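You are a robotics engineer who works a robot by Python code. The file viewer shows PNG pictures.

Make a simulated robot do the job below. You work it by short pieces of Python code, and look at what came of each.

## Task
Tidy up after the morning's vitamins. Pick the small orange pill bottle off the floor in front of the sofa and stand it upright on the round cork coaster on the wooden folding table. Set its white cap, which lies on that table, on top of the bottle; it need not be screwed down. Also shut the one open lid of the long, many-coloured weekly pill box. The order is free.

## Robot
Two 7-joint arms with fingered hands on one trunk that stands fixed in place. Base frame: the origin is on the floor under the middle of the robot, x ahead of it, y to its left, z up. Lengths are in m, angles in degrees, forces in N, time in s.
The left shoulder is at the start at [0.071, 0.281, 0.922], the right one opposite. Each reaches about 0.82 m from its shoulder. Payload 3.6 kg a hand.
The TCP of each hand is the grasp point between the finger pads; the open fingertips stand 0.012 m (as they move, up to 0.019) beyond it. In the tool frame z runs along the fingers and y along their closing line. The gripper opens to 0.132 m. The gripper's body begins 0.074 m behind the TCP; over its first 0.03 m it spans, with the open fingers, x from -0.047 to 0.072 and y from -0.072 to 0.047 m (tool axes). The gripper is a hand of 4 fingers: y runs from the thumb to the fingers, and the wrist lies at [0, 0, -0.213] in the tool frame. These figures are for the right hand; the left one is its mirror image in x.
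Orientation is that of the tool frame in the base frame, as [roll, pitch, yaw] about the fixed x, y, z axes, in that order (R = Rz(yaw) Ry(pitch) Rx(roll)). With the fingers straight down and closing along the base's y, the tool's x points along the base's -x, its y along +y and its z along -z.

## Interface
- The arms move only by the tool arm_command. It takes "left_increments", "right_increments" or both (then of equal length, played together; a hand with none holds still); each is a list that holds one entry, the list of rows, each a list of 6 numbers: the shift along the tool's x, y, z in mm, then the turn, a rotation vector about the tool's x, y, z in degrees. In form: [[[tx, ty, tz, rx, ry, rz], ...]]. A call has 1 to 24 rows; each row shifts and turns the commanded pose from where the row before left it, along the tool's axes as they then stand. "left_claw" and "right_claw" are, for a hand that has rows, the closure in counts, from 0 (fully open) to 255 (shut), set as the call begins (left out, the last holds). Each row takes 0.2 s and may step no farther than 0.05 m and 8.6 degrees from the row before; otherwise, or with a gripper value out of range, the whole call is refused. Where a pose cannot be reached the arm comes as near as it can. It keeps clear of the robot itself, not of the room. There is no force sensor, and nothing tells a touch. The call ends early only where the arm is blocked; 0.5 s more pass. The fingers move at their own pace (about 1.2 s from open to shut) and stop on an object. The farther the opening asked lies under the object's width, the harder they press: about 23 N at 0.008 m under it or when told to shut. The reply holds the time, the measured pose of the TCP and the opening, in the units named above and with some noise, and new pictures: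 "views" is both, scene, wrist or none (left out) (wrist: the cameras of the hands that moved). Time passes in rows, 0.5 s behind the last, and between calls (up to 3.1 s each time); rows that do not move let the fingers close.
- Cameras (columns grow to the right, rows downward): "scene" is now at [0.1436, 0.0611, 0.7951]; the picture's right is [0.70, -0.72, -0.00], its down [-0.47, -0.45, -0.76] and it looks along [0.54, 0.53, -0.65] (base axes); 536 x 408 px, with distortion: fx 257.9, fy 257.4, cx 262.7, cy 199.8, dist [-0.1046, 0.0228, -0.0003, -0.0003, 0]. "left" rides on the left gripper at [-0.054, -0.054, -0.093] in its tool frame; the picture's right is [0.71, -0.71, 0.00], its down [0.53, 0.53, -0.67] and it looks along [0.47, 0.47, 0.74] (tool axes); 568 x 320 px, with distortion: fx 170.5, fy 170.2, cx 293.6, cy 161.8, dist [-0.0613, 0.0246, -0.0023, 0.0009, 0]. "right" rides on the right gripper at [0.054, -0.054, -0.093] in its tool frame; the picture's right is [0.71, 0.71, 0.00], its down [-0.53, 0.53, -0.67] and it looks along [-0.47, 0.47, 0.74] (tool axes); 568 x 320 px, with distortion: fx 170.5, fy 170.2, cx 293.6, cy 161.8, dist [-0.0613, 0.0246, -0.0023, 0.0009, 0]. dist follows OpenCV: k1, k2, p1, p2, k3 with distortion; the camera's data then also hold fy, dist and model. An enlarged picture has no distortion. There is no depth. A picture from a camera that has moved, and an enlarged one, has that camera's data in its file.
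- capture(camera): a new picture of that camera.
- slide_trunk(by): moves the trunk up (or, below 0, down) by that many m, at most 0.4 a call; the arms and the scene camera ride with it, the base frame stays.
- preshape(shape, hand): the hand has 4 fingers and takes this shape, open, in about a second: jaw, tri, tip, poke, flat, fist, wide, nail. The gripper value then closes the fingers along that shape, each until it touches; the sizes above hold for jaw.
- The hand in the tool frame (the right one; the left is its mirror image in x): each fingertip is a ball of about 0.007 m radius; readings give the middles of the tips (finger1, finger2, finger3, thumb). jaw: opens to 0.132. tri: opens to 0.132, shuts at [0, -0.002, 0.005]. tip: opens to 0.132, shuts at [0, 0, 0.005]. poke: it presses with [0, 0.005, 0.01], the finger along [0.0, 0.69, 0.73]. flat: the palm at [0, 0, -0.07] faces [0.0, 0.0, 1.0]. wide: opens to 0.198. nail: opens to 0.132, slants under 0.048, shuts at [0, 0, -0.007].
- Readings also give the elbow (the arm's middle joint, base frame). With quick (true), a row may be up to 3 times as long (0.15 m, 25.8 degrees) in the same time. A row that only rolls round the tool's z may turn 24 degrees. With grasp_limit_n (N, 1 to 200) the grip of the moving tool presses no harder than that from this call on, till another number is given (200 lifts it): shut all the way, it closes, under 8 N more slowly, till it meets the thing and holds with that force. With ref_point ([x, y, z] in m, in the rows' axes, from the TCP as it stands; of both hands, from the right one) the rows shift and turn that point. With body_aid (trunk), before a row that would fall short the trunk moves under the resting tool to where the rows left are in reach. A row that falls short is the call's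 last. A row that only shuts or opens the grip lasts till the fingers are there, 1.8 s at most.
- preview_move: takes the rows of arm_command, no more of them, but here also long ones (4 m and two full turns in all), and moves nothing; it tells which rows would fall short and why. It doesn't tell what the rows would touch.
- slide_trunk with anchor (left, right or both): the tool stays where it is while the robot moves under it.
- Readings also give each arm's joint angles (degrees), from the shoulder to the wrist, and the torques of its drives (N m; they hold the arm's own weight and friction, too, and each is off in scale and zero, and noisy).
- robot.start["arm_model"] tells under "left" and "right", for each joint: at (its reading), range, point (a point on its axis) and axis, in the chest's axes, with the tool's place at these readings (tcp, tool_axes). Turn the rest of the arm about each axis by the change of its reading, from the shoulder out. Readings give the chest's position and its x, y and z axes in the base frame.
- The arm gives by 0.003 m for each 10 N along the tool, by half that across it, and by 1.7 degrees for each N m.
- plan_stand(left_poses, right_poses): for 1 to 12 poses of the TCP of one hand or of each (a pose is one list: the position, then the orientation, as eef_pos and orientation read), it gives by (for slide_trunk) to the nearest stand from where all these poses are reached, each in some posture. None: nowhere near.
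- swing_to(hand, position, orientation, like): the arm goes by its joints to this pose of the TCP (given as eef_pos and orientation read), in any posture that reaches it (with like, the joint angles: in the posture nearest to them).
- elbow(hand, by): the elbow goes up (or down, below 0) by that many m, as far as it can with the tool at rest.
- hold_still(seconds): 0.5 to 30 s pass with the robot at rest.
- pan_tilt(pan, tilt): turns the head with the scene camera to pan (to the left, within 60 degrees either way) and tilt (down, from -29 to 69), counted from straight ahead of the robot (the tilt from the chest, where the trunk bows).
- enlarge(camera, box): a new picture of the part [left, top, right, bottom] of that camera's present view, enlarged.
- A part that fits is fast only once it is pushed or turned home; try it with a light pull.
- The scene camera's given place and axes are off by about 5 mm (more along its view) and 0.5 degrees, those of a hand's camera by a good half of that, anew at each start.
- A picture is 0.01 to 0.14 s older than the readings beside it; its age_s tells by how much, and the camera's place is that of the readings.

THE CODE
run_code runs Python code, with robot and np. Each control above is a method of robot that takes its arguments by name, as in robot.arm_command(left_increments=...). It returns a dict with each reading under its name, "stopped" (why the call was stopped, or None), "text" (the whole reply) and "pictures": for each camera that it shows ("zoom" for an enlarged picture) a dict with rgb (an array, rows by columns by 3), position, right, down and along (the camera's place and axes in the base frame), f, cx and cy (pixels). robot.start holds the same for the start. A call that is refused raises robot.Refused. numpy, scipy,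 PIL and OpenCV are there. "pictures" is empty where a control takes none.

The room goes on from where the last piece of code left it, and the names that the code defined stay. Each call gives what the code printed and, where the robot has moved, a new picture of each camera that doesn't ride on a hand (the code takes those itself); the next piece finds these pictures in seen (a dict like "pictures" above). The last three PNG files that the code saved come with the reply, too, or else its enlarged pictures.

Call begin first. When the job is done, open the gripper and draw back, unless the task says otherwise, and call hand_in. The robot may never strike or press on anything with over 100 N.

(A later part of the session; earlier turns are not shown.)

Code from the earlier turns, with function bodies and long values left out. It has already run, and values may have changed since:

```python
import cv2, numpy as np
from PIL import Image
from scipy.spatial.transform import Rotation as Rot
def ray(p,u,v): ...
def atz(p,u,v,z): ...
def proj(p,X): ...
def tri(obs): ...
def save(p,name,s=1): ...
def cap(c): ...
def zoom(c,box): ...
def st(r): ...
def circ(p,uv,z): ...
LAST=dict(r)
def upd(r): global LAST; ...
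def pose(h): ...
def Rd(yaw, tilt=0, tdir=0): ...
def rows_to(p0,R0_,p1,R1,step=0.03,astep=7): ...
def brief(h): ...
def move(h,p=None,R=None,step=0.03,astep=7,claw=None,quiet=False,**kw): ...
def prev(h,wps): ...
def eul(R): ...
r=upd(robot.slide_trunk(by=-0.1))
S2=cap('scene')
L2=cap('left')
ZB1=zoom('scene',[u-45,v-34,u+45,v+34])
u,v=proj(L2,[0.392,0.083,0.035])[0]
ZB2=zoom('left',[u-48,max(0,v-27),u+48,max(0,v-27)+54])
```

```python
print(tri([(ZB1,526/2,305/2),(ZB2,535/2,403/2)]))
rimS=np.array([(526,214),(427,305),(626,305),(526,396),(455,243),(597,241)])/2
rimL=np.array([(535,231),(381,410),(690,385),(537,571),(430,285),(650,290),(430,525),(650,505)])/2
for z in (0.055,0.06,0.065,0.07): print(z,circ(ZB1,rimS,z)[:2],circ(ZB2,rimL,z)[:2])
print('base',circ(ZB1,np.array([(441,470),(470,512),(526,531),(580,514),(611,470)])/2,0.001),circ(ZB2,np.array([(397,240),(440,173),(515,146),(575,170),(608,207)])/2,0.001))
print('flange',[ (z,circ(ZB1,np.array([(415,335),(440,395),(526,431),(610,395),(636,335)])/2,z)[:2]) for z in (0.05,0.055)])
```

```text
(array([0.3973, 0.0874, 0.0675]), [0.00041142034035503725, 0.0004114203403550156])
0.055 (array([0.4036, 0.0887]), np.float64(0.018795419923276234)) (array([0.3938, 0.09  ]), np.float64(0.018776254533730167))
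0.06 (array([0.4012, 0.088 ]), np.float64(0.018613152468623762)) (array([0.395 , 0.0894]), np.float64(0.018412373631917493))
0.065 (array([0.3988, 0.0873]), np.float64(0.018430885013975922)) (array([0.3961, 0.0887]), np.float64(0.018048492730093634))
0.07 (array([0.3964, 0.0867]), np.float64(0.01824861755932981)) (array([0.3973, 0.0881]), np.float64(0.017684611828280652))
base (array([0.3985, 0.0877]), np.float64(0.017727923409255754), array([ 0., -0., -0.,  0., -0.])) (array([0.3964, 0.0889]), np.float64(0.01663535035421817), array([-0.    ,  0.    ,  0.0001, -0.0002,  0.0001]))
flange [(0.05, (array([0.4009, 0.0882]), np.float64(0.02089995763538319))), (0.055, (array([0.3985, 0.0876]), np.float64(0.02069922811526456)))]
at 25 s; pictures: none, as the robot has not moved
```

```python
prev('left',[([0.397,0.088,0.12],Rd(180)),([0.397,0.088,0.042],Rd(180))])
move('left',[0.397,0.088,0.12],Rd(180),step=0.02,claw=100)
print(LAST['left_fingertips'])
L3=cap('left');save(L3,'l.png',2)
u,v=proj(L3,[0.397,0.088,0.0675])[0];print(u,v);ZB3=zoom('left',[u-64,max(0,v-46),u+64,max(0,v-46)+72]);save(ZB3,'b.png',2)
```

```text
every row is in reach
left fingertips at the last pose, as now bent (base frame): [[0.47, 0.087, 0.037], [0.397, 0.16, 0.037], [0.324, 0.087, 0.037], [0.397, 0.014, 0.037]]
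left t 27.0 pos [0.3963, 0.086, 0.1197] ori [-180.0, -0.4, 179.6] w 0.074 elb [0.2042, 0.2902, 0.4075] q [38.7, 9.0, -39.2, 77.9, 11.5, -80.9, 136.9] stop None
[[-0.0425, -0.0003, 0.0051], [0.0, 0.0422, 0.0051], [0.0417, -0.0001, 0.0053], [-0.0001, -0.0444, 0.0051]]
292.686875875789 120.07756717263045
at 27 s; pictures: scene, l.png, b.png
```

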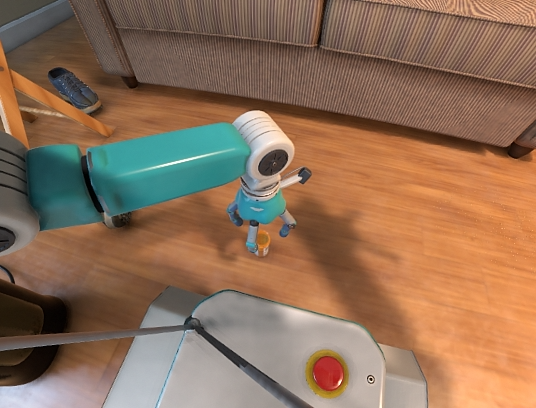

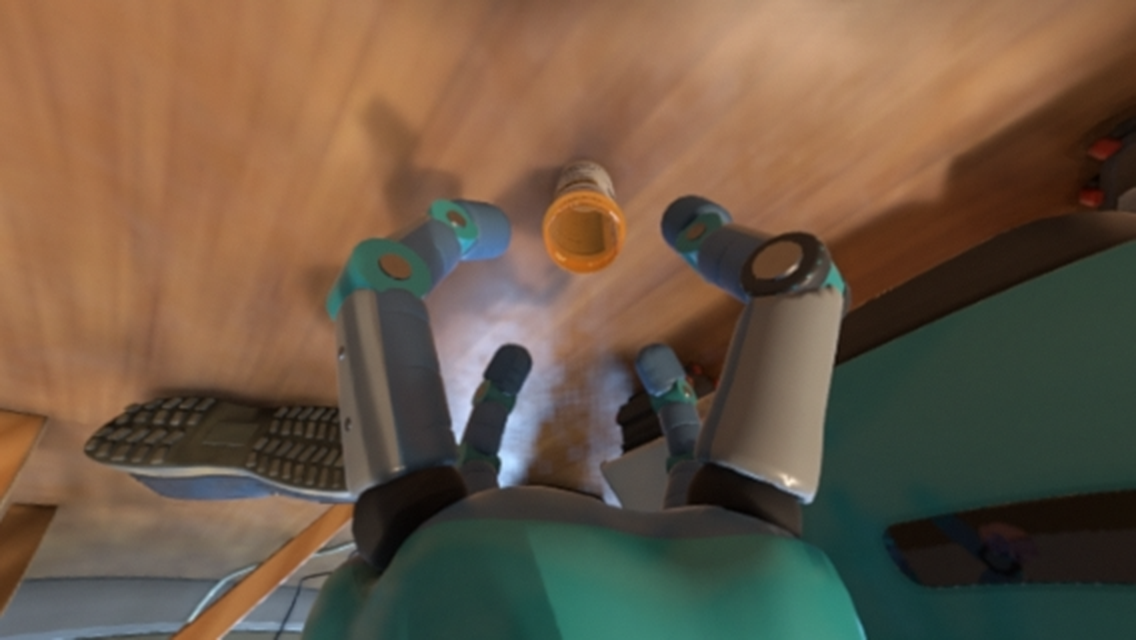

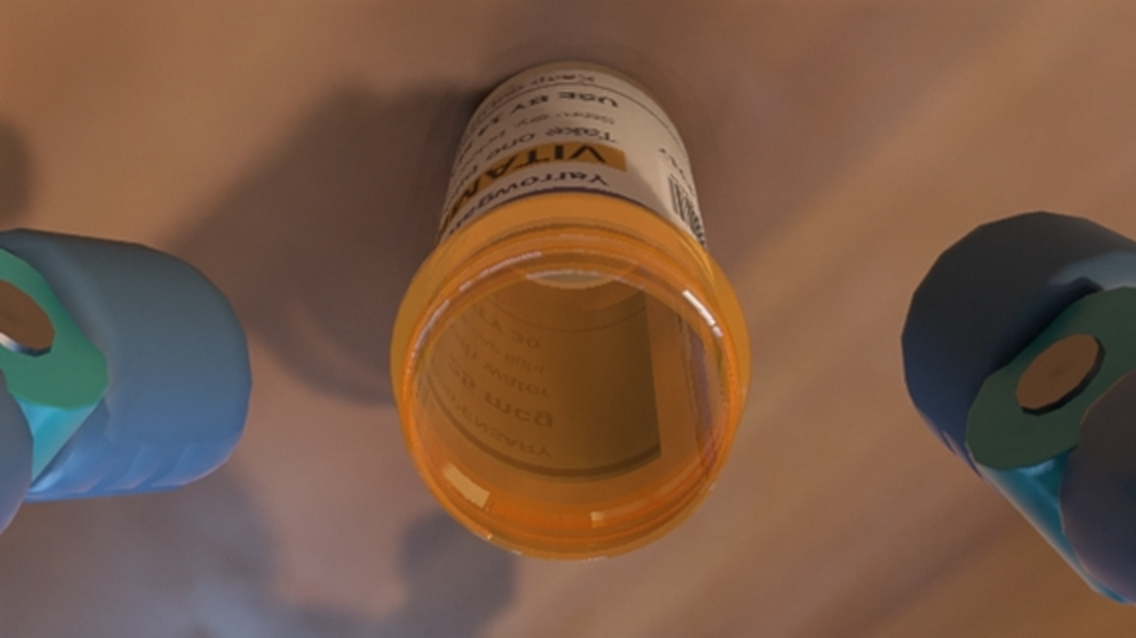

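```python
rim3=np.array([(570,247),(402,390),(742,385),(578,559),(460,292),(685,288),(455,515),(695,510)])/2
for z in (0.064,0.066,0.068): print(z,circ(ZB3,rim3,z),circ(ZB2,rimL,z)[:2])
print('base',circ(ZB3,np.array([(456,150),(495,87),(565,61),(640,87),(686,150)])/2,0.001))
move('left',[0.397,0.088,0.085],Rd(180),step=0.012)
move('left',[0.397,0.088,0.043],Rd(180),step=0.012)
L4=cap('left');save(L4,'l.png',2)
S=cap('scene');u,v=proj(S,[0.397,0.088,0.04])[0];save(zoom('scene',[u-45,v-34,u+45,v+34]),'a.png',1.5)
```

```text
0.064 (array([0.3956, 0.0898]), np.float64(0.018792248125884748), array([ 0.0002,  0.0001,  0.    ,  0.0001, -0.0003,  0.    ,  0.    ,
       -0.0002])) (array([0.3959, 0.0889]), np.float64(0.01812126891045538))
0.066 (array([0.3964, 0.089 ]), np.float64(0.018537783019238568), array([ 0.0002,  0.0001,  0.    ,  0.0001, -0.0003,  0.    ,  0.    ,
       -0.0002])) (array([0.3964, 0.0886]), np.float64(0.01797571654973089))
0.068 (array([0.3971, 0.0882]), np.float64(0.018283317912585233), array([ 0.0002,  0.0001,  0.    ,  0.0001, -0.0003,  0.    ,  0.    ,
       -0.0002])) (array([0.3968, 0.0883]), np.float64(0.017830164189014022))
base (array([0.397 , 0.0892]), np.float64(0.01684566835590764), array([-0.0001,  0.0001,  0.0001, -0.0002,  0.0001]))
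left t 28.1 pos [0.3982, 0.09, 0.0829] ori [179.8, 0.1, -179.9] w 0.0792 elb [0.2097, 0.2769, 0.4072] q [39.6, 7.1, -39.0, 68.3, 10.5, -73.1, 136.1] stop None
left t 29.4 pos [0.3978, 0.0858, 0.0457] ori [-179.6, 0.3, -179.9] w 0.0792 elb [0.2153, 0.2568, 0.4144] q [42.1, 3.8, -38.4, 55.1, 10.4, -63.5, 134.8] stop None
at 29 s; pictures: scene, l.png, a.png
```

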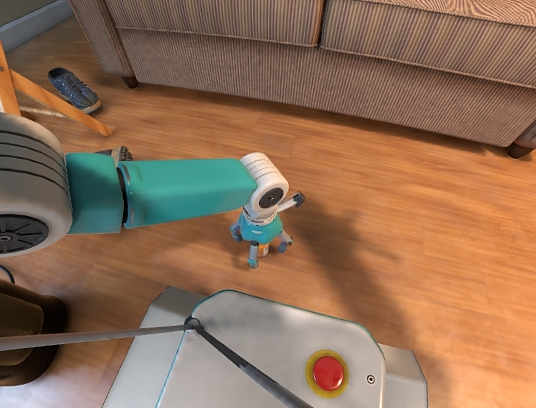

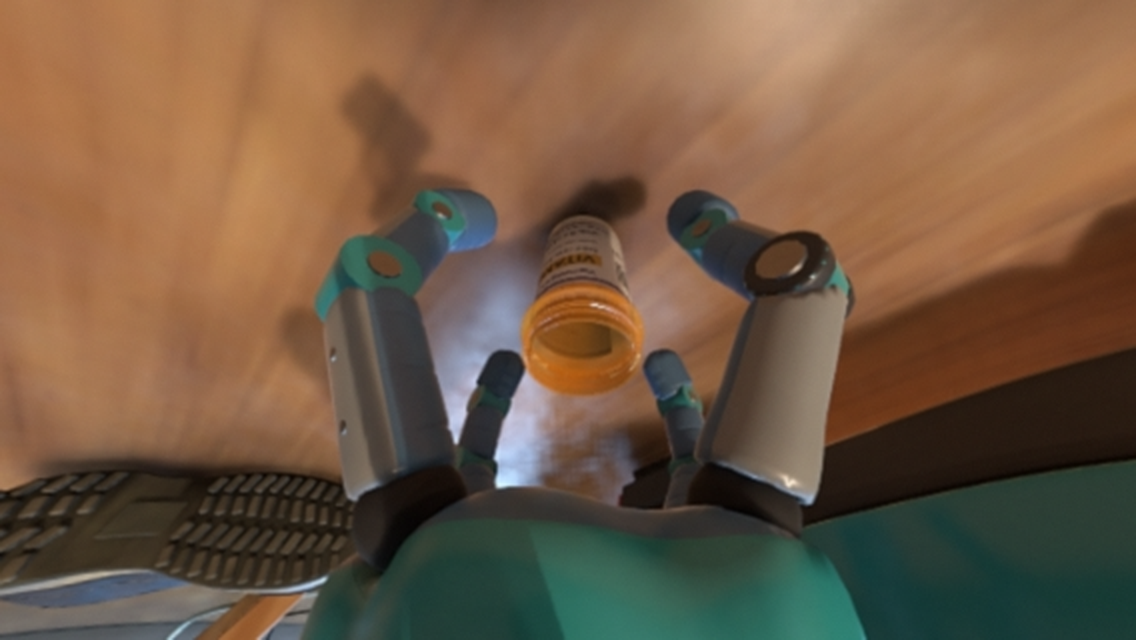

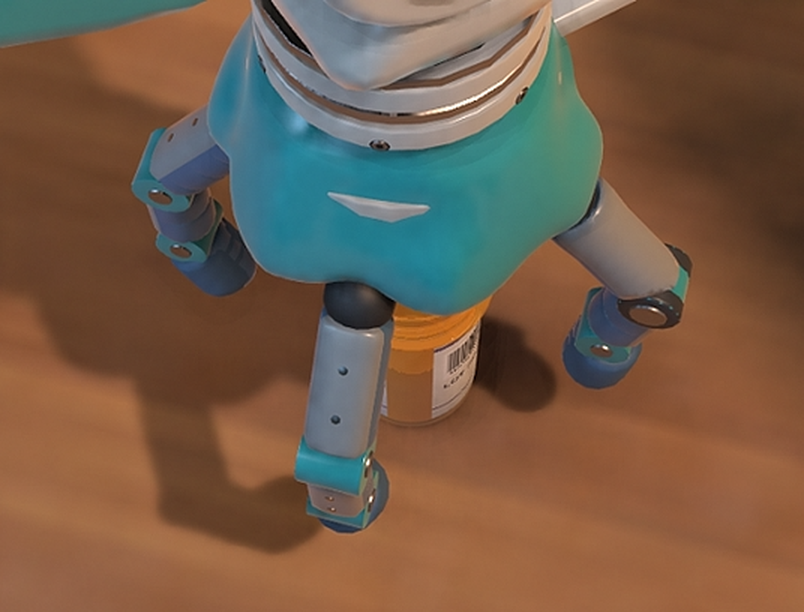

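```python
def settle(h='left',n=3,pr=False):
    Ps=[];Rs=[]
    for i in range(n):
        r=upd(robot.hold_still(seconds=0.5));p,R=pose(h);Ps.append(p);Rs.append(R.as_quat())
        if pr:print(p,LAST[h+'_orientation'])
    p=np.mean(Ps,0);R=Rot.from_quat(Rs).mean()
    LAST[h+'_eef_pos']=[round(float(x),4) for x in p];LAST[h+'_orientation']=[round(x,2) for x in eul(R)]
    return p,R
settle(n=5,pr=True);brief('left')
```

```text
[0.3975 0.086  0.0456] [-179.6, 0.3, -179.8]
[0.3974 0.0861 0.0455] [-179.6, 0.3, -179.8]
[0.3974 0.0861 0.0455] [-179.6, 0.3, -179.8]
[0.3974 0.086  0.0455] [-179.6, 0.3, -179.8]
[0.3974 0.086  0.0455] [-179.6, 0.3, -179.8]
left t 31.9 pos [0.3974, 0.086, 0.0455] ori [-179.6, 0.3, -179.8] w 0.0792 elb [0.2165, 0.2582, 0.4119] q [42.1, 3.8, -38.5, 55.1, 10.4, -63.6, 134.8] stop None
at 32 s; pictures: scene
```

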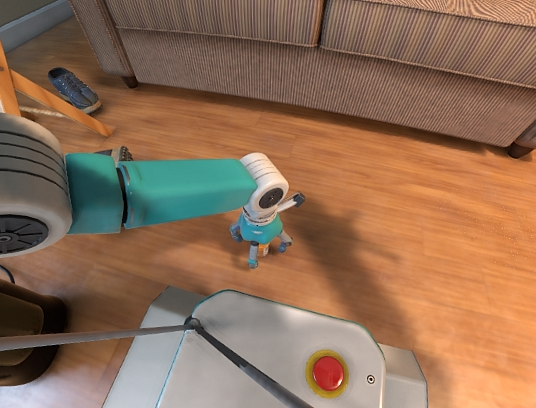

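```python
move('left',[0.397,0.088,0.043],Rd(180));settle(n=1);brief('left')
def grip(h,c,lim=None,n=1):
    a={h+'_increments':[[[0]*6]*n],h+'_claw':int(c)}
    if lim:a['grasp_limit_n']=lim
    r=upd(robot.arm_command(**a));brief(h);print(LAST[h+'_fingertips']);return r
grip('left',255,7,n=8)
L5=cap('left');save(L5,'l.png',2)
```

```text
left t 32.4 pos [0.3949, 0.0882, 0.0434] ori [179.7, 0.0, -179.8] w 0.0792 elb [0.2188, 0.2556, 0.4115] q [42.4, 3.6, -38.4, 53.9, 10.3, -63.2, 134.8] stop None
left t 32.9 pos [0.395, 0.0882, 0.0435] ori [179.7, 0.0, -179.8] w 0.0792 elb [0.2188, 0.2556, 0.4115] q [42.4, 3.6, -38.5, 53.9, 10.2, -63.2, 134.8] stop None
left t 36.2 pos [0.3951, 0.088, 0.0435] ori [179.7, 0.0, -179.8] w 0.0295 elb [0.2188, 0.2556, 0.4115] q [42.4, 3.6, -38.5, 53.9, 10.2, -63.2, 134.8] stop None
[[-0.0218, -0.0001, 0.0042], [-0.0001, 0.0234, 0.0054], [0.0211, 0.0, 0.0048], [-0.0001, -0.0199, 0.0047]]
at 36 s; pictures: scene, l.png
```

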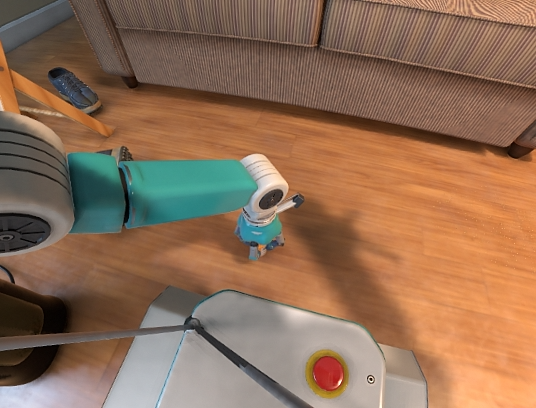

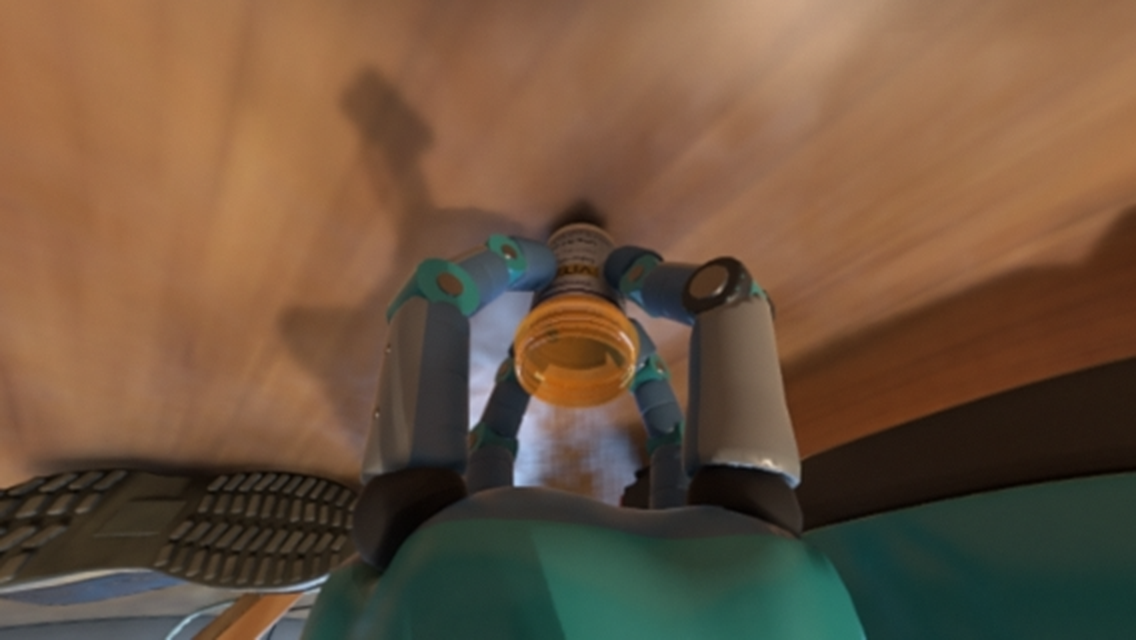

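```python
ZH0=zoom('left',[225,100,355,210])
move('left',[0.396,0.088,0.08],Rd(180),step=0.008)
move('left',[0.40,0.10,0.25],Rd(180),step=0.025)
print(LAST['left_fingertips'])
ZH1=zoom('left',[225,100,355,210]);save(ZH0,'a.png',1.5);save(ZH1,'b.png',1.5)
```

```text
left t 37.7 pos [0.3969, 0.0886, 0.0779] ori [179.9, -0.1, 179.7] w 0.0295 elb [0.2108, 0.2788, 0.411] q [40.3, 7.1, -39.7, 66.6, 11.2, -72.0, 136.0] stop None
left t 39.5 pos [0.3997, 0.1021, 0.2506] ori [-180.0, 0.0, -179.7] w 0.0288 elb [0.2068, 0.3112, 0.4118] q [38.4, 13.1, -35.2, 106.2, 14.7, -106.4, 139.3] stop None
[[-0.0218, -0.0001, 0.0042], [-0.0001, 0.0234, 0.0054], [0.0211, 0.0, 0.0048], [-0.0001, -0.0199, 0.0047]]
at 39 s; pictures: scene, a.png, b.png
```

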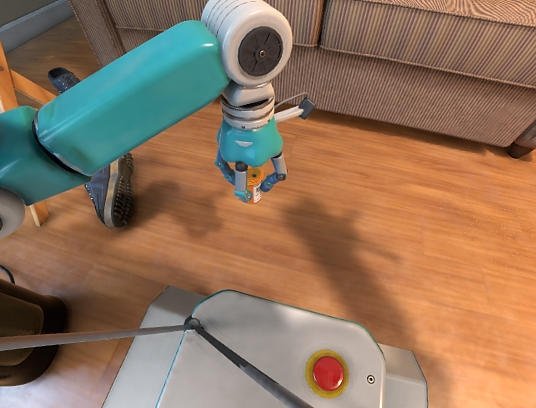

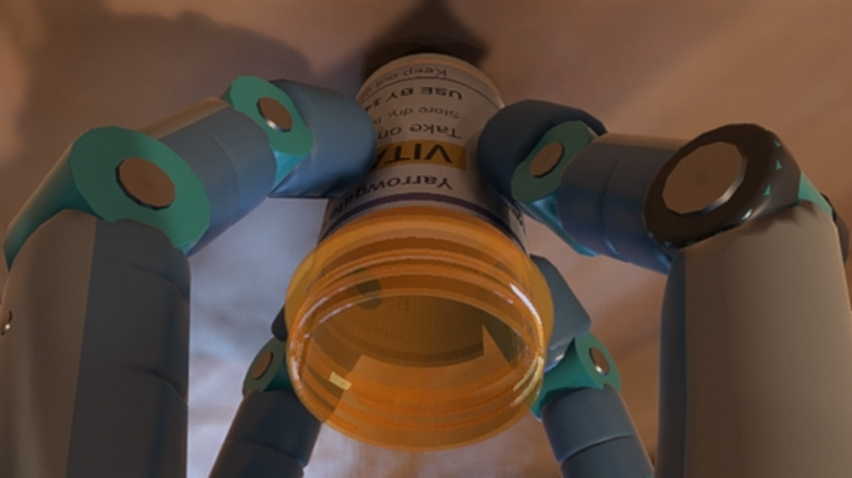

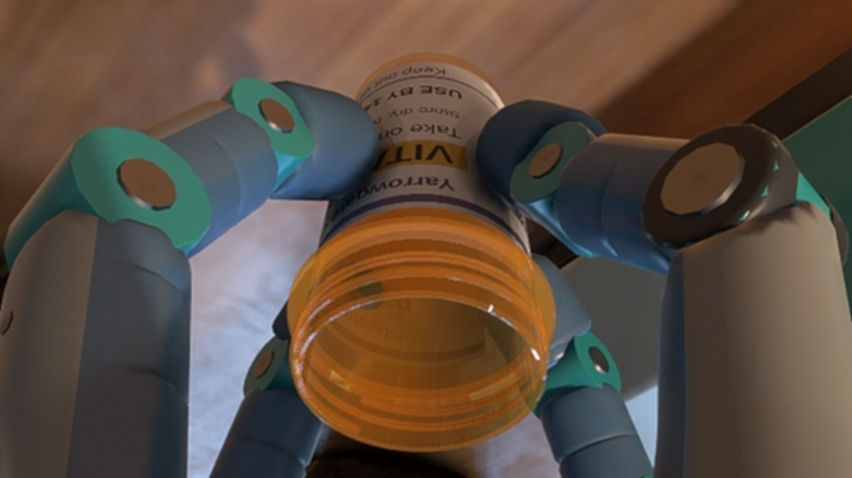

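```python
r=upd(robot.slide_trunk(by=0.3));brief('left');print(r['chest position'])
r=upd(robot.slide_trunk(by=0.25));brief('left');brief('right');print(r['chest position'])
r=upd(robot.pan_tilt(pan=50,tilt=40))
move('left',[0.40,0.25,0.88],Rd(180),step=0.025)
for p in ([0.442,0.653,0.70],[0.553,0.565,0.66],[0.442,0.653,0.80]):
    print(robot.plan_stand(left_poses=[p+[180,0,180]])['by'])
```

```text
left t 43.7 pos [0.4, 0.1003, 0.5485] ori [-179.5, 0.1, -179.8] w 0.0271 elb [0.1933, 0.3029, 0.7461] q [28.8, 9.9, -38.3, 88.4, 22.4, -98.6, 136.6] stop None
[0.0212, -0.0003, 1.0233]
left t 47.3 pos [0.3995, 0.1006, 0.7996] ori [-179.5, 0.1, -179.8] w 0.0289 elb [0.1845, 0.2978, 1.0049] q [26.7, 8.8, -39.0, 83.3, 23.8, -96.6, 135.3] stop None
right t 47.3 pos [0.3597, -0.3591, 1.1489] ori [179.5, 0.1, -179.8] w 0.132 elb [0.1662, -0.5625, 1.2789] q [48.6, 79.9, -27.8, 122.3, 98.3, -105.4, -36.8] stop None
[0.0018, 0.0, 1.2743]
left t 50.6 pos [0.4019, 0.2491, 0.8795] ori [179.7, -0.1, 179.7] w 0.0286 elb [0.1794, 0.4173, 1.0349] q [24.0, 30.7, -29.1, 104.0, 39.7, -106.7, 130.4] stop None
-0.4
-0.5
-0.3
at 51 s; pictures: scene
```

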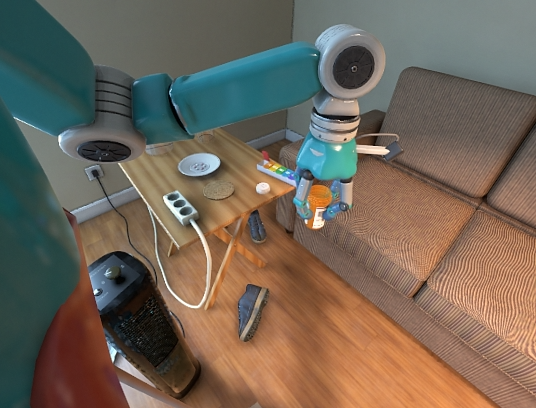

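```python
move('left',[0.41,0.45,0.90],Rd(180),step=0.025)
r=upd(robot.elbow(hand='left',by=0.08));brief('left')
r=upd(robot.slide_trunk(by=-0.2,anchor='left'));brief('left');print(r['chest position'])
move('left',[0.43,0.55,0.84],Rd(180),step=0.025)
```

```text
left t 52.9 pos [0.4092, 0.4462, 0.9033] ori [179.9, -0.1, -179.8] w 0.0286 elb [0.1306, 0.5196, 1.0996] q [17.3, 53.1, -15.9, 96.1, 55.8, -96.8, 109.8] stop None
left t 54.2 pos [0.4089, 0.4461, 0.9033] ori [179.8, 0.0, -179.8] w 0.0283 elb [0.1497, 0.5596, 1.1817] q [28.9, 69.6, -42.3, 97.1, 71.8, -79.0, 118.8] stop None
left t 57.9 pos [0.4087, 0.4476, 0.9028] ori [179.8, 0.0, -179.8] w 0.0281 elb [0.1509, 0.5772, 1.079] q [42.0, 85.6, -28.9, 108.2, 92.0, -97.1, 122.8] stop None
[0.0135, 0.0007, 1.0736]
left t 59.4 pos [0.4292, 0.5509, 0.8392] ori [-179.7, 0.3, -179.7] w 0.0281 elb [0.1366, 0.5781, 1.0622] q [34.5, 84.6, -30.6, 88.8, 87.9, -88.4, 101.4] stop None
at 59 s; pictures: scene
```

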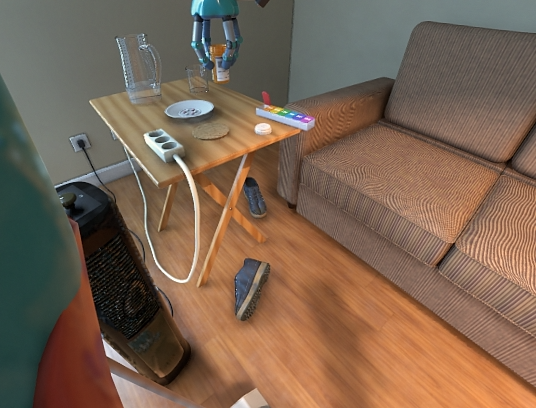

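```python
r=upd(robot.slide_trunk(by=-0.19,anchor='left'));brief('left');print(r['chest position'])
prev('left',[([0.442,0.653,0.78],Rd(180)),([0.442,0.653,0.695],Rd(180))])
move('left',[0.442,0.653,0.77],Rd(180),step=0.02)
r=upd(robot.pan_tilt(pan=55,tilt=20))
S3=r['pictures']['scene'];L6=cap('left');save(L6,'l.png',2)
u,v=proj(S3,[0.442,0.653,0.70])[0];ZC=zoom('scene',[u-60,v-45,u+60,v+45]);save(ZC,'a.png',2)
ZH2=zoom('left',[215,70,375,200]);save(ZH2,'b.png',2)
```

```text
left t 63.5 pos [0.4293, 0.5512, 0.8396] ori [-179.8, 0.3, -179.7] w 0.028 elb [0.1593, 0.577, 0.9552] q [53.1, 100.7, -18.4, 88.9, 102.1, -108.9, 101.5] stop None
[0.0498, 0.0004, 0.8823]
every row is in reach
left fingertips at the last pose, as now bent (base frame): [[0.463, 0.653, 0.69], [0.442, 0.675, 0.69], [0.421, 0.653, 0.69], [0.442, 0.633, 0.69]]
left t 65.4 pos [0.442, 0.6536, 0.7712] ori [180.0, -0.2, 179.6] w 0.0283 elb [0.1711, 0.5778, 0.9263] q [48.2, 95.8, -22.7, 69.2, 93.2, -102.0, 80.4] stop None
at 67 s; pictures: scene, l.png, a.png, b.png
```

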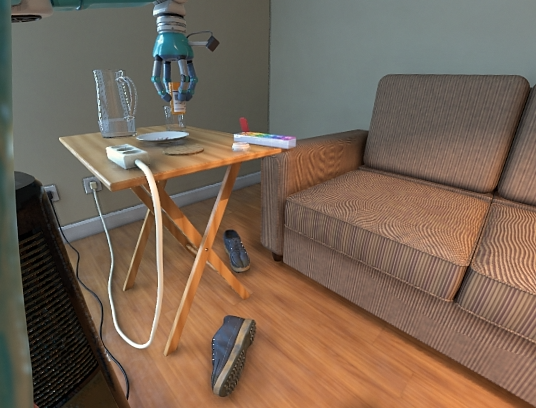

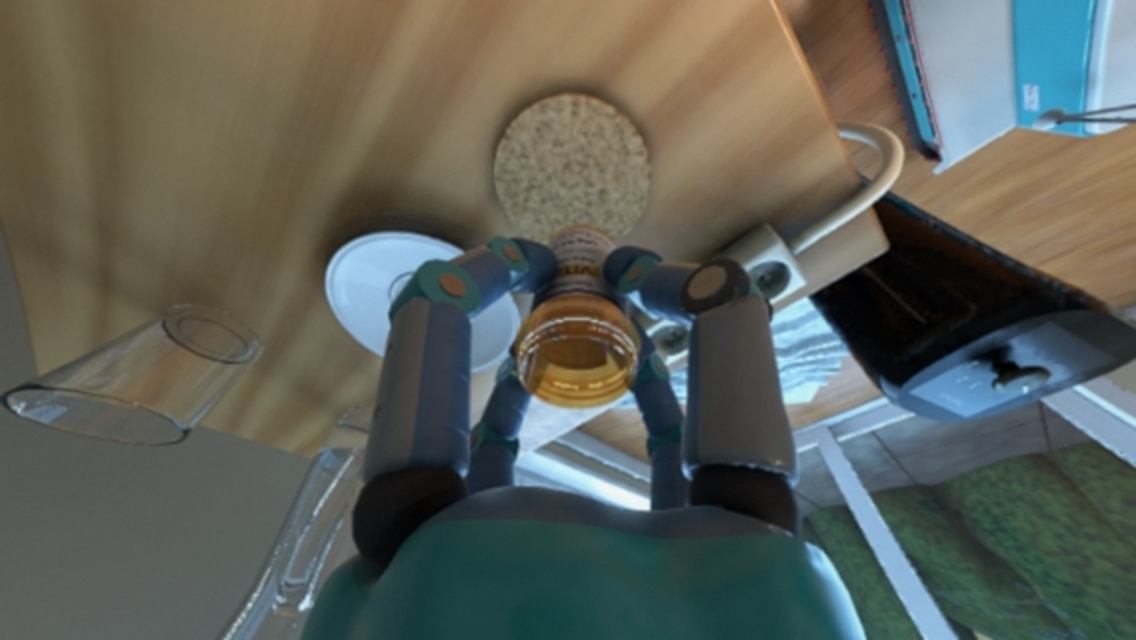

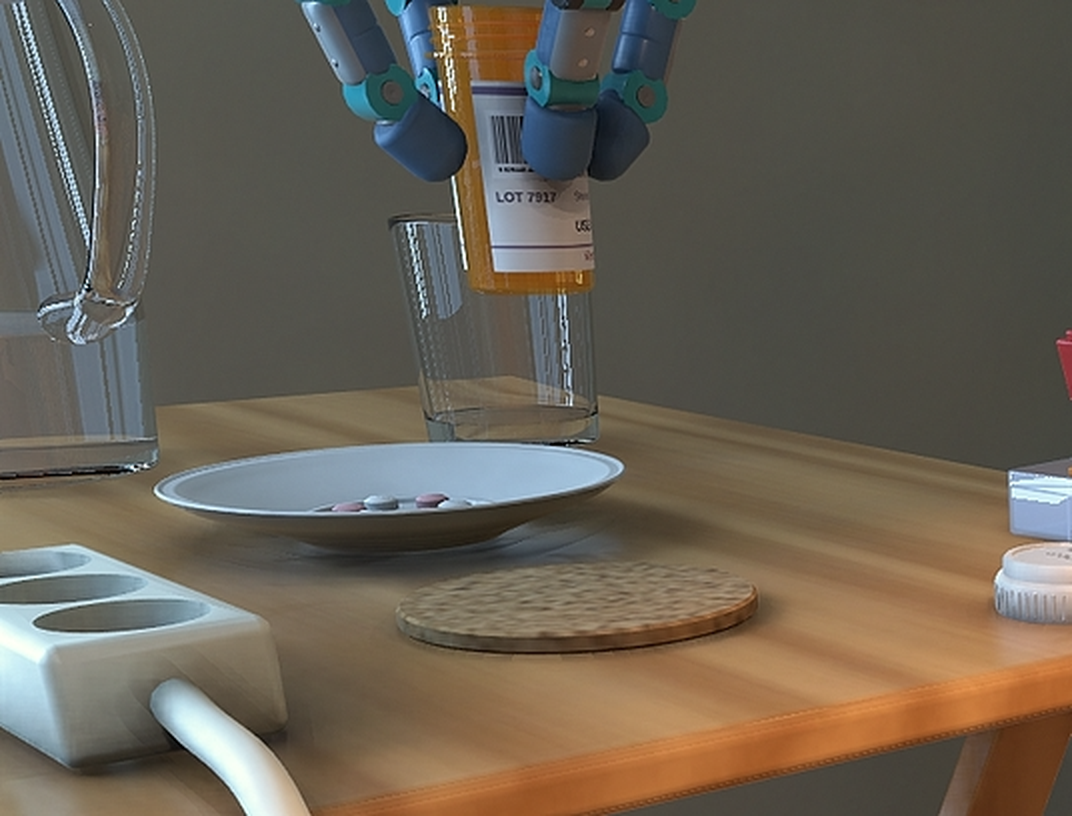

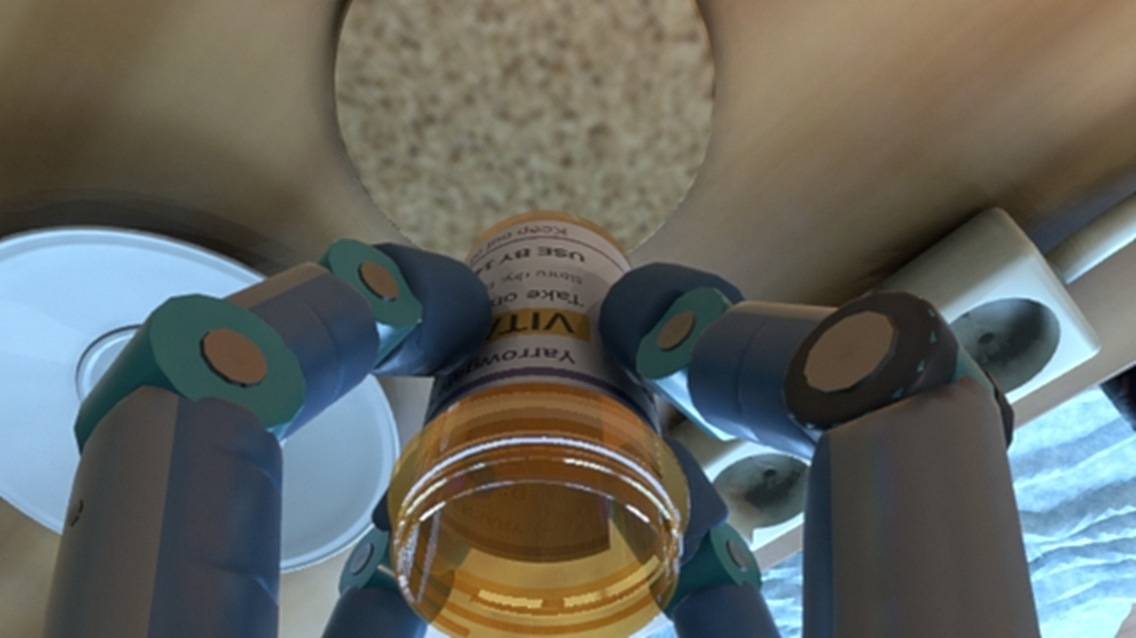

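```python
cl=np.array([(494,170),(570,93),(651,168),(515,115),(628,115),(512,220),(636,220)])/2
for z in (0.650,0.654,0.658): print(z,circ(L6,cl,z)[:2])
def ring(c,r,z,n=72):
    a=np.linspace(0,2*np.pi,n);return np.c_[c[0]+r*np.cos(a),c[1]+r*np.sin(a),np.full(n,z)]
def overlay(p,curves,name,s=2):
    im=cv2.resize(np.ascontiguousarray(p['rgb']).astype(np.uint8),None,fx=s,fy=s,interpolation=cv2.INTER_CUBIC)
    for C in curves:
        uv=(proj(p,C)+0.5)*s-0.5
        if len(uv)==1: cv2.circle(im,tuple(int(round(x)) for x in uv[0]),3,(0,255,0),-1)
        else: cv2.polylines(im,[np.round(uv*16).astype(np.int32)],False,(0,255,0),1,cv2.LINE_AA,4)
    Image.fromarray(im).save(name)
p,R=pose('left');c=p+R.apply([-0.0015,0.001,0]);zb=p[2]-0.0435
cur=[ring(c,0.0168,zb),ring(c,0.018,zb+0.0675),ring([0.442,0.653],0.05,0.654)]
overlay(ZC,cur,'a.png');overlay(ZH2,cur,'b.png')
```

```text
0.65 (array([0.4486, 0.6579]), np.float64(0.04827688409103752))
0.654 (array([0.4495, 0.6568]), np.float64(0.04737535497635596))
0.658 (array([0.4504, 0.6557]), np.float64(0.04647382586167676))
at 67 s; pictures: a.png, b.png
```

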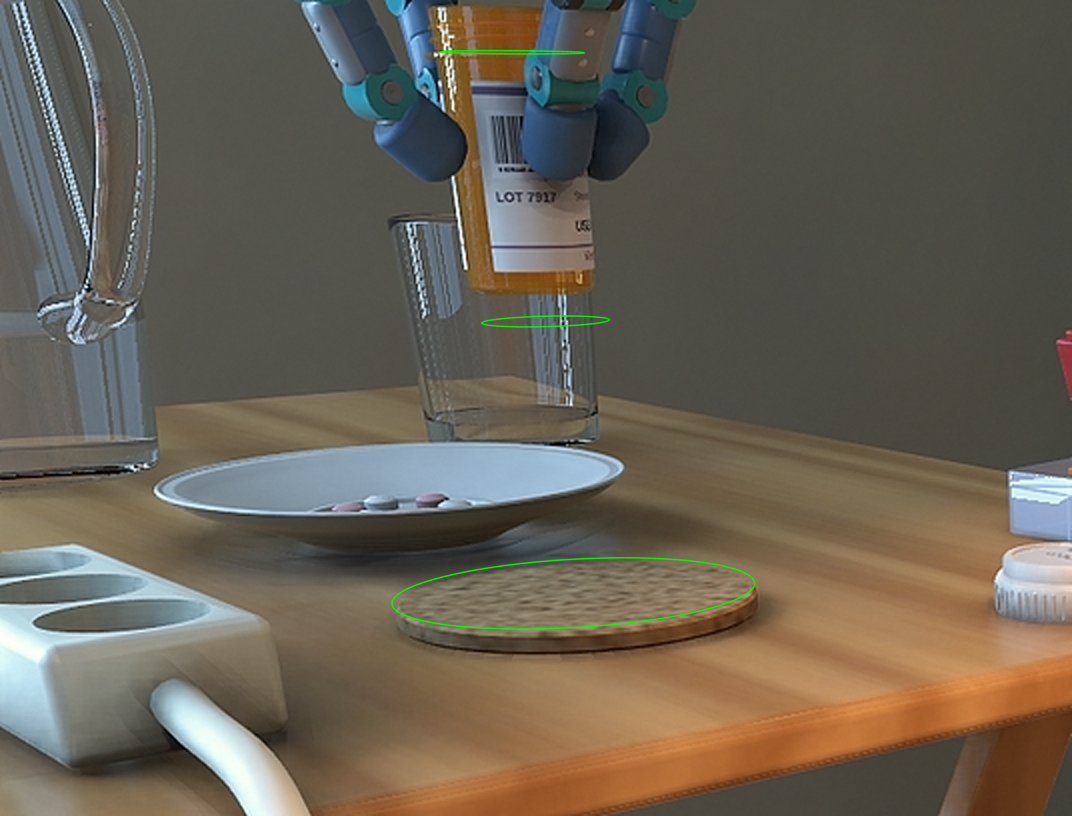

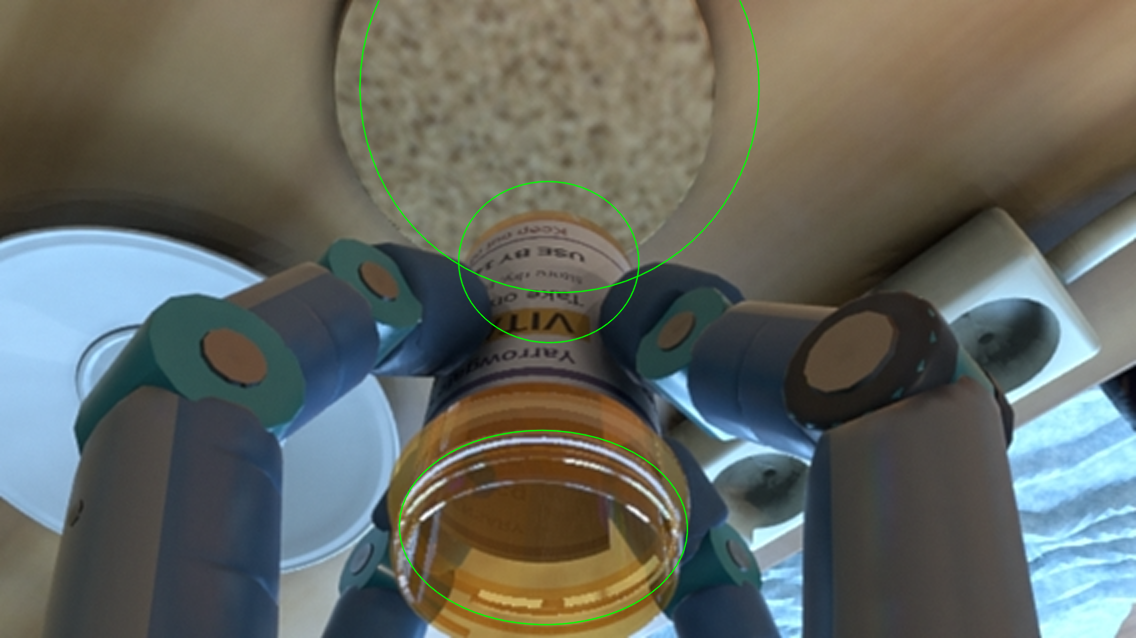

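```python
cf=[0.397,0.088];cur=[ring(cf,0.0168,0.0),ring(cf,0.018,0.0675)]
overlay(ZH0,cur,'a.png');overlay(L4,cur,'b.png');overlay(ZB3,cur,'c.png')
print(ZH0['position'],L4['position'],L5['position'],ZH2['position'],ZH2['along'],pose('left')[0])
```

```text
[0.4497 0.0335 0.1357] [0.4507 0.0338 0.1383] [0.4497 0.0335 0.1357] [0.4961 0.598  0.8642] [-0.4732  0.4764 -0.741 ] [0.4419 0.6535 0.7713]
at 67 s; pictures: a.png, b.png, c.png
```

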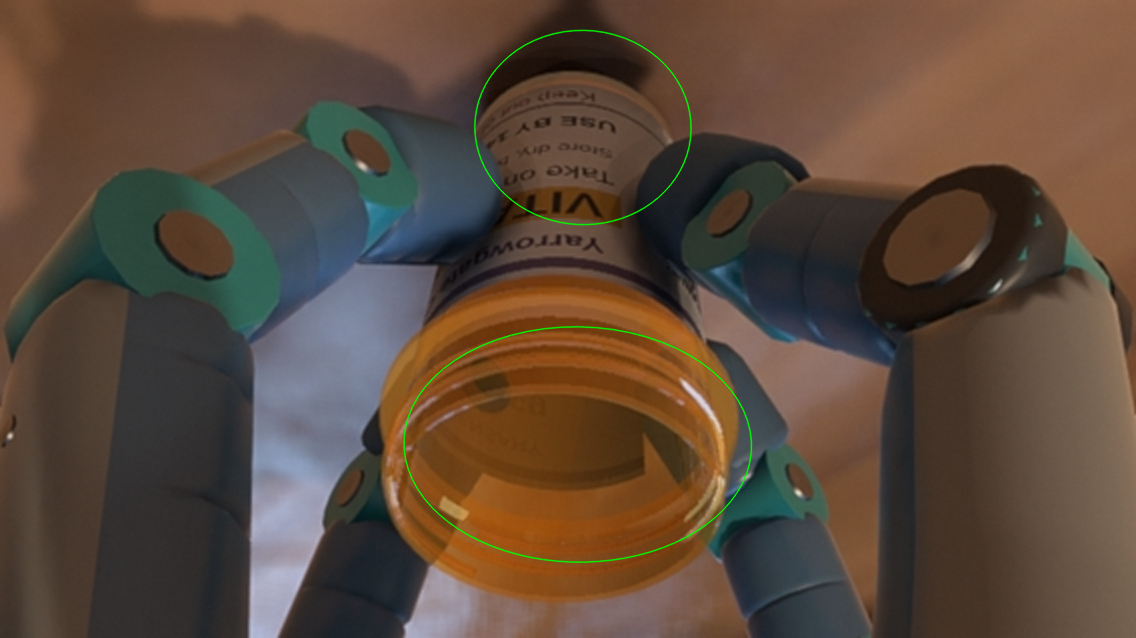

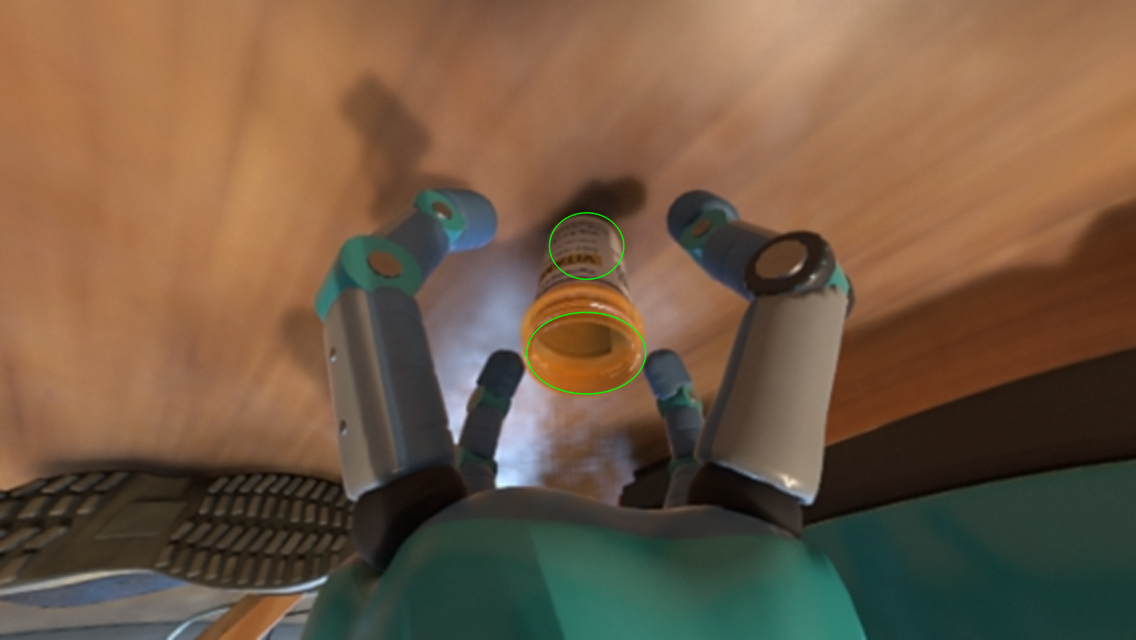

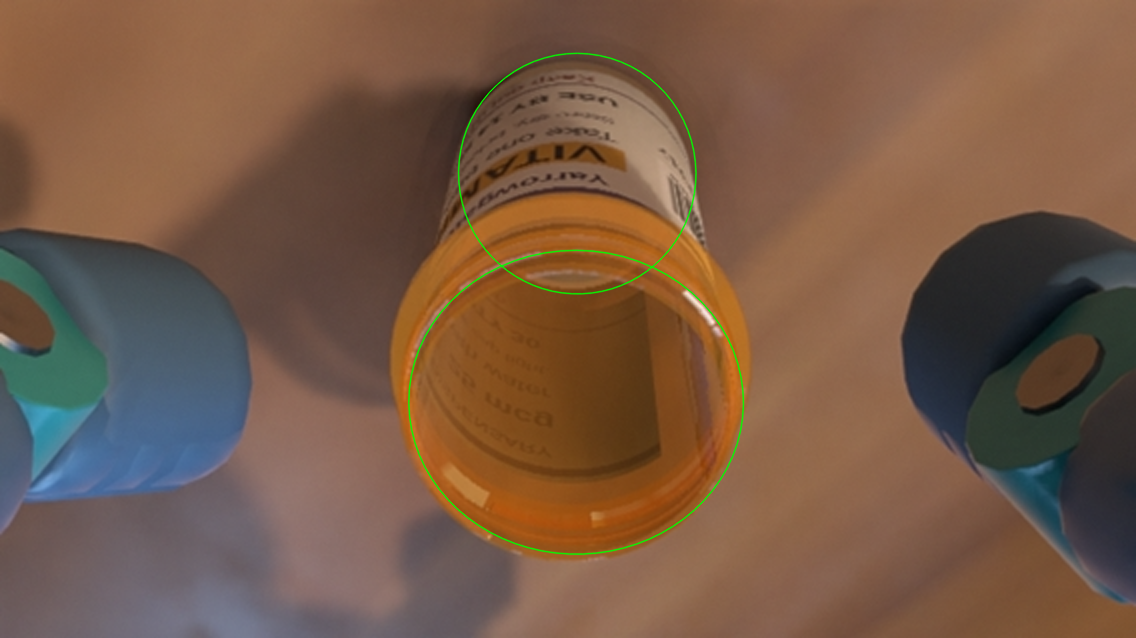

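```python
move('left',[0.448,0.657,0.705],Rd(180),step=0.012);settle(n=1);brief('left')
S4=cap('scene');u,v=proj(S4,[0.445,0.655,0.685])[0];ZC=zoom('scene',[u-45,v-34,u+45,v+34]);save(ZC,'a.png',2)
L7=cap('left');ZH3=zoom('left',[190,55,400,190]);save(ZH3,'b.png',2)
```

```text
left t 68.3 pos [0.4483, 0.6573, 0.7047] ori [179.9, -0.3, 179.7] w 0.0283 elb [0.1674, 0.5844, 0.9002] q [41.0, 92.6, -23.4, 69.9, 92.5, -93.5, 80.4] stop None
left t 68.8 pos [0.4484, 0.6573, 0.705] ori [179.8, -0.2, 179.7] w 0.0283 elb [0.1697, 0.5834, 0.9022] q [41.0, 92.6, -23.4, 69.9, 92.5, -93.5, 80.4] stop None
at 69 s; pictures: scene, a.png, b.png
```

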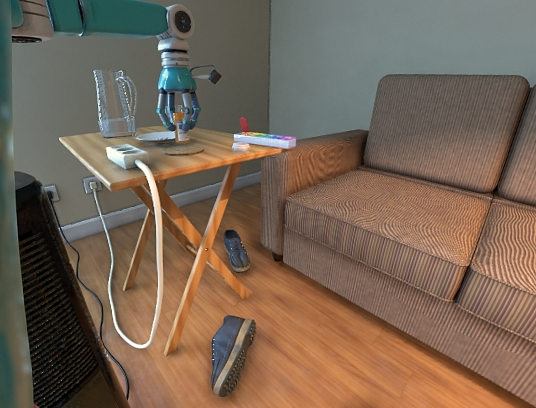

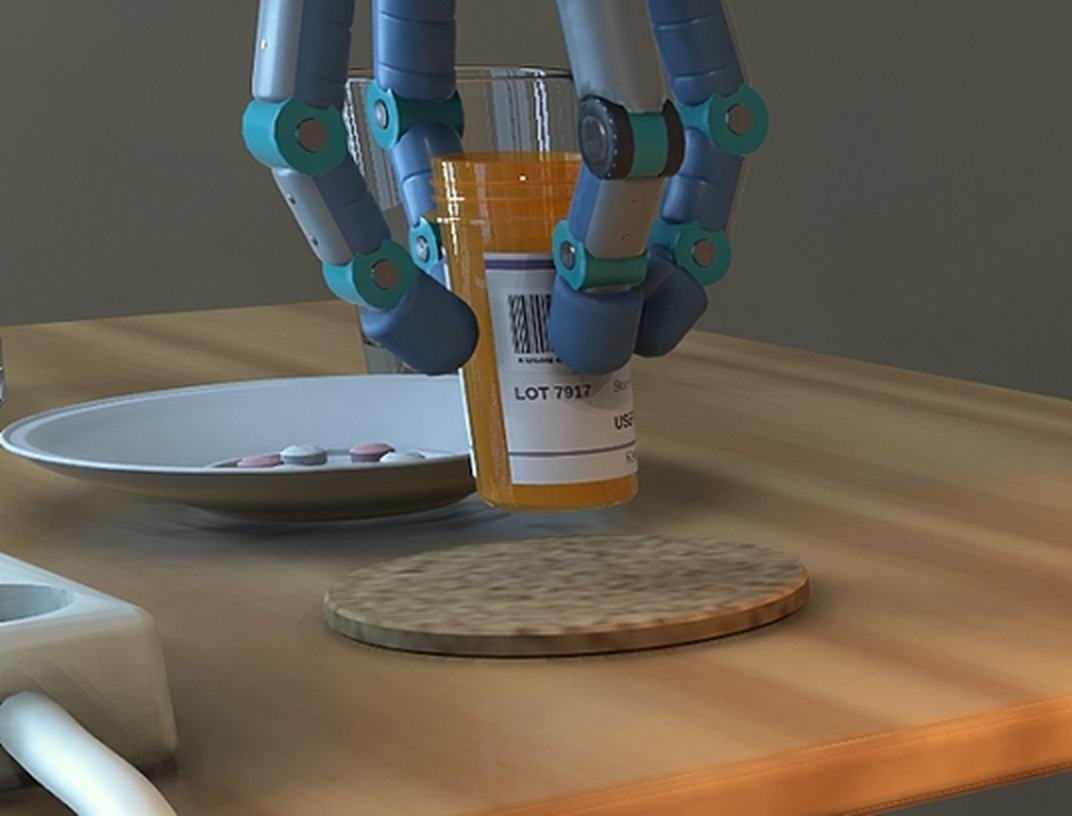

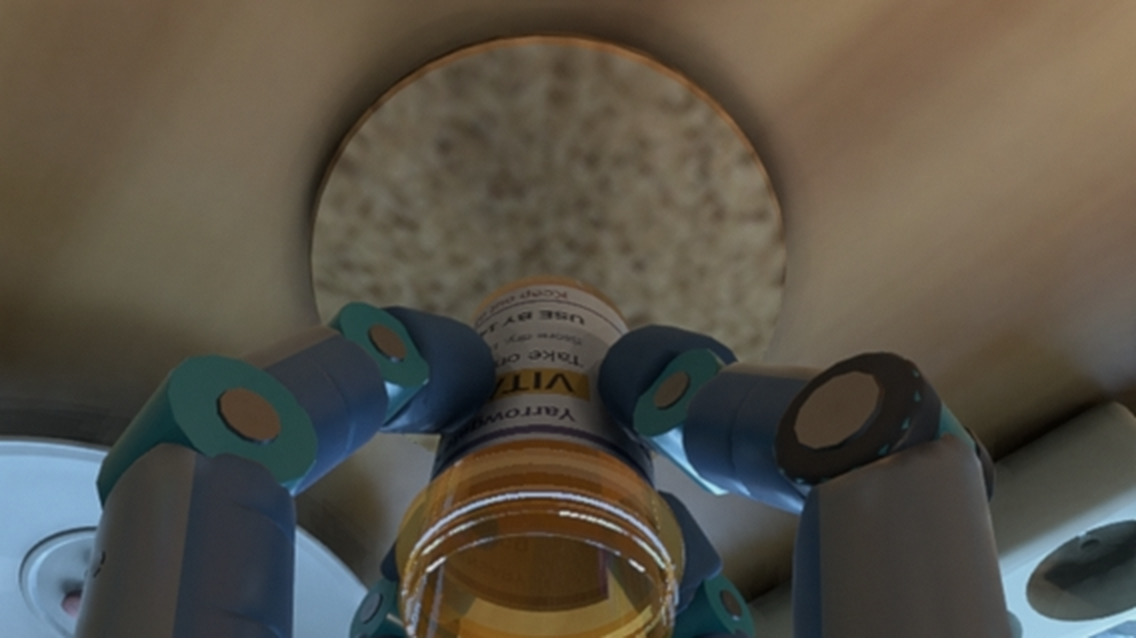

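```python
c3=np.array([(312,260),(340,150),(420,72),(545,37),(670,68),(755,150),(786,260),(772,345)])/2
for z in (0.646,0.650,0.654,0.658): print(z,circ(L6,cl,z)[:2],circ(ZH3,c3,z)[:2])
move('left',[0.4495,0.656,0.691],Rd(180),step=0.005);settle(n=1);brief('left')
ZC=zoom('scene',[u-45,v-34,u+45,v+34]);save(ZC,'a.png',2)
ZH4=zoom('left',[190,55,400,190]);save(ZH4,'b.png',2)
```

```text
0.646 (array([0.4477, 0.659 ]), np.float64(0.04917841320571113)) (array([0.448 , 0.6607]), np.float64(0.049529058976400996))
0.65 (array([0.4486, 0.6579]), np.float64(0.04827688409103752)) (array([0.4495, 0.6592]), np.float64(0.04822136104962414))
0.654 (array([0.4495, 0.6568]), np.float64(0.04737535497635596)) (array([0.4509, 0.6576]), np.float64(0.04691366312286701))
0.658 (array([0.4504, 0.6557]), np.float64(0.04647382586167676)) (array([0.4523, 0.6561]), np.float64(0.04560596519608626))
left t 69.9 pos [0.4501, 0.658, 0.6907] ori [-179.7, 0.1, -179.9] w 0.0283 elb [0.171, 0.5816, 0.8932] q [39.8, 91.7, -23.5, 69.8, 92.4, -91.8, 80.9] stop None
left t 70.4 pos [0.4502, 0.658, 0.6907] ori [-179.7, 0.1, -179.9] w 0.0283 elb [0.171, 0.5816, 0.8932] q [39.8, 91.7, -23.4, 69.8, 92.4, -91.8, 80.9] stop None
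at 70 s; pictures: scene, a.png, b.png
```

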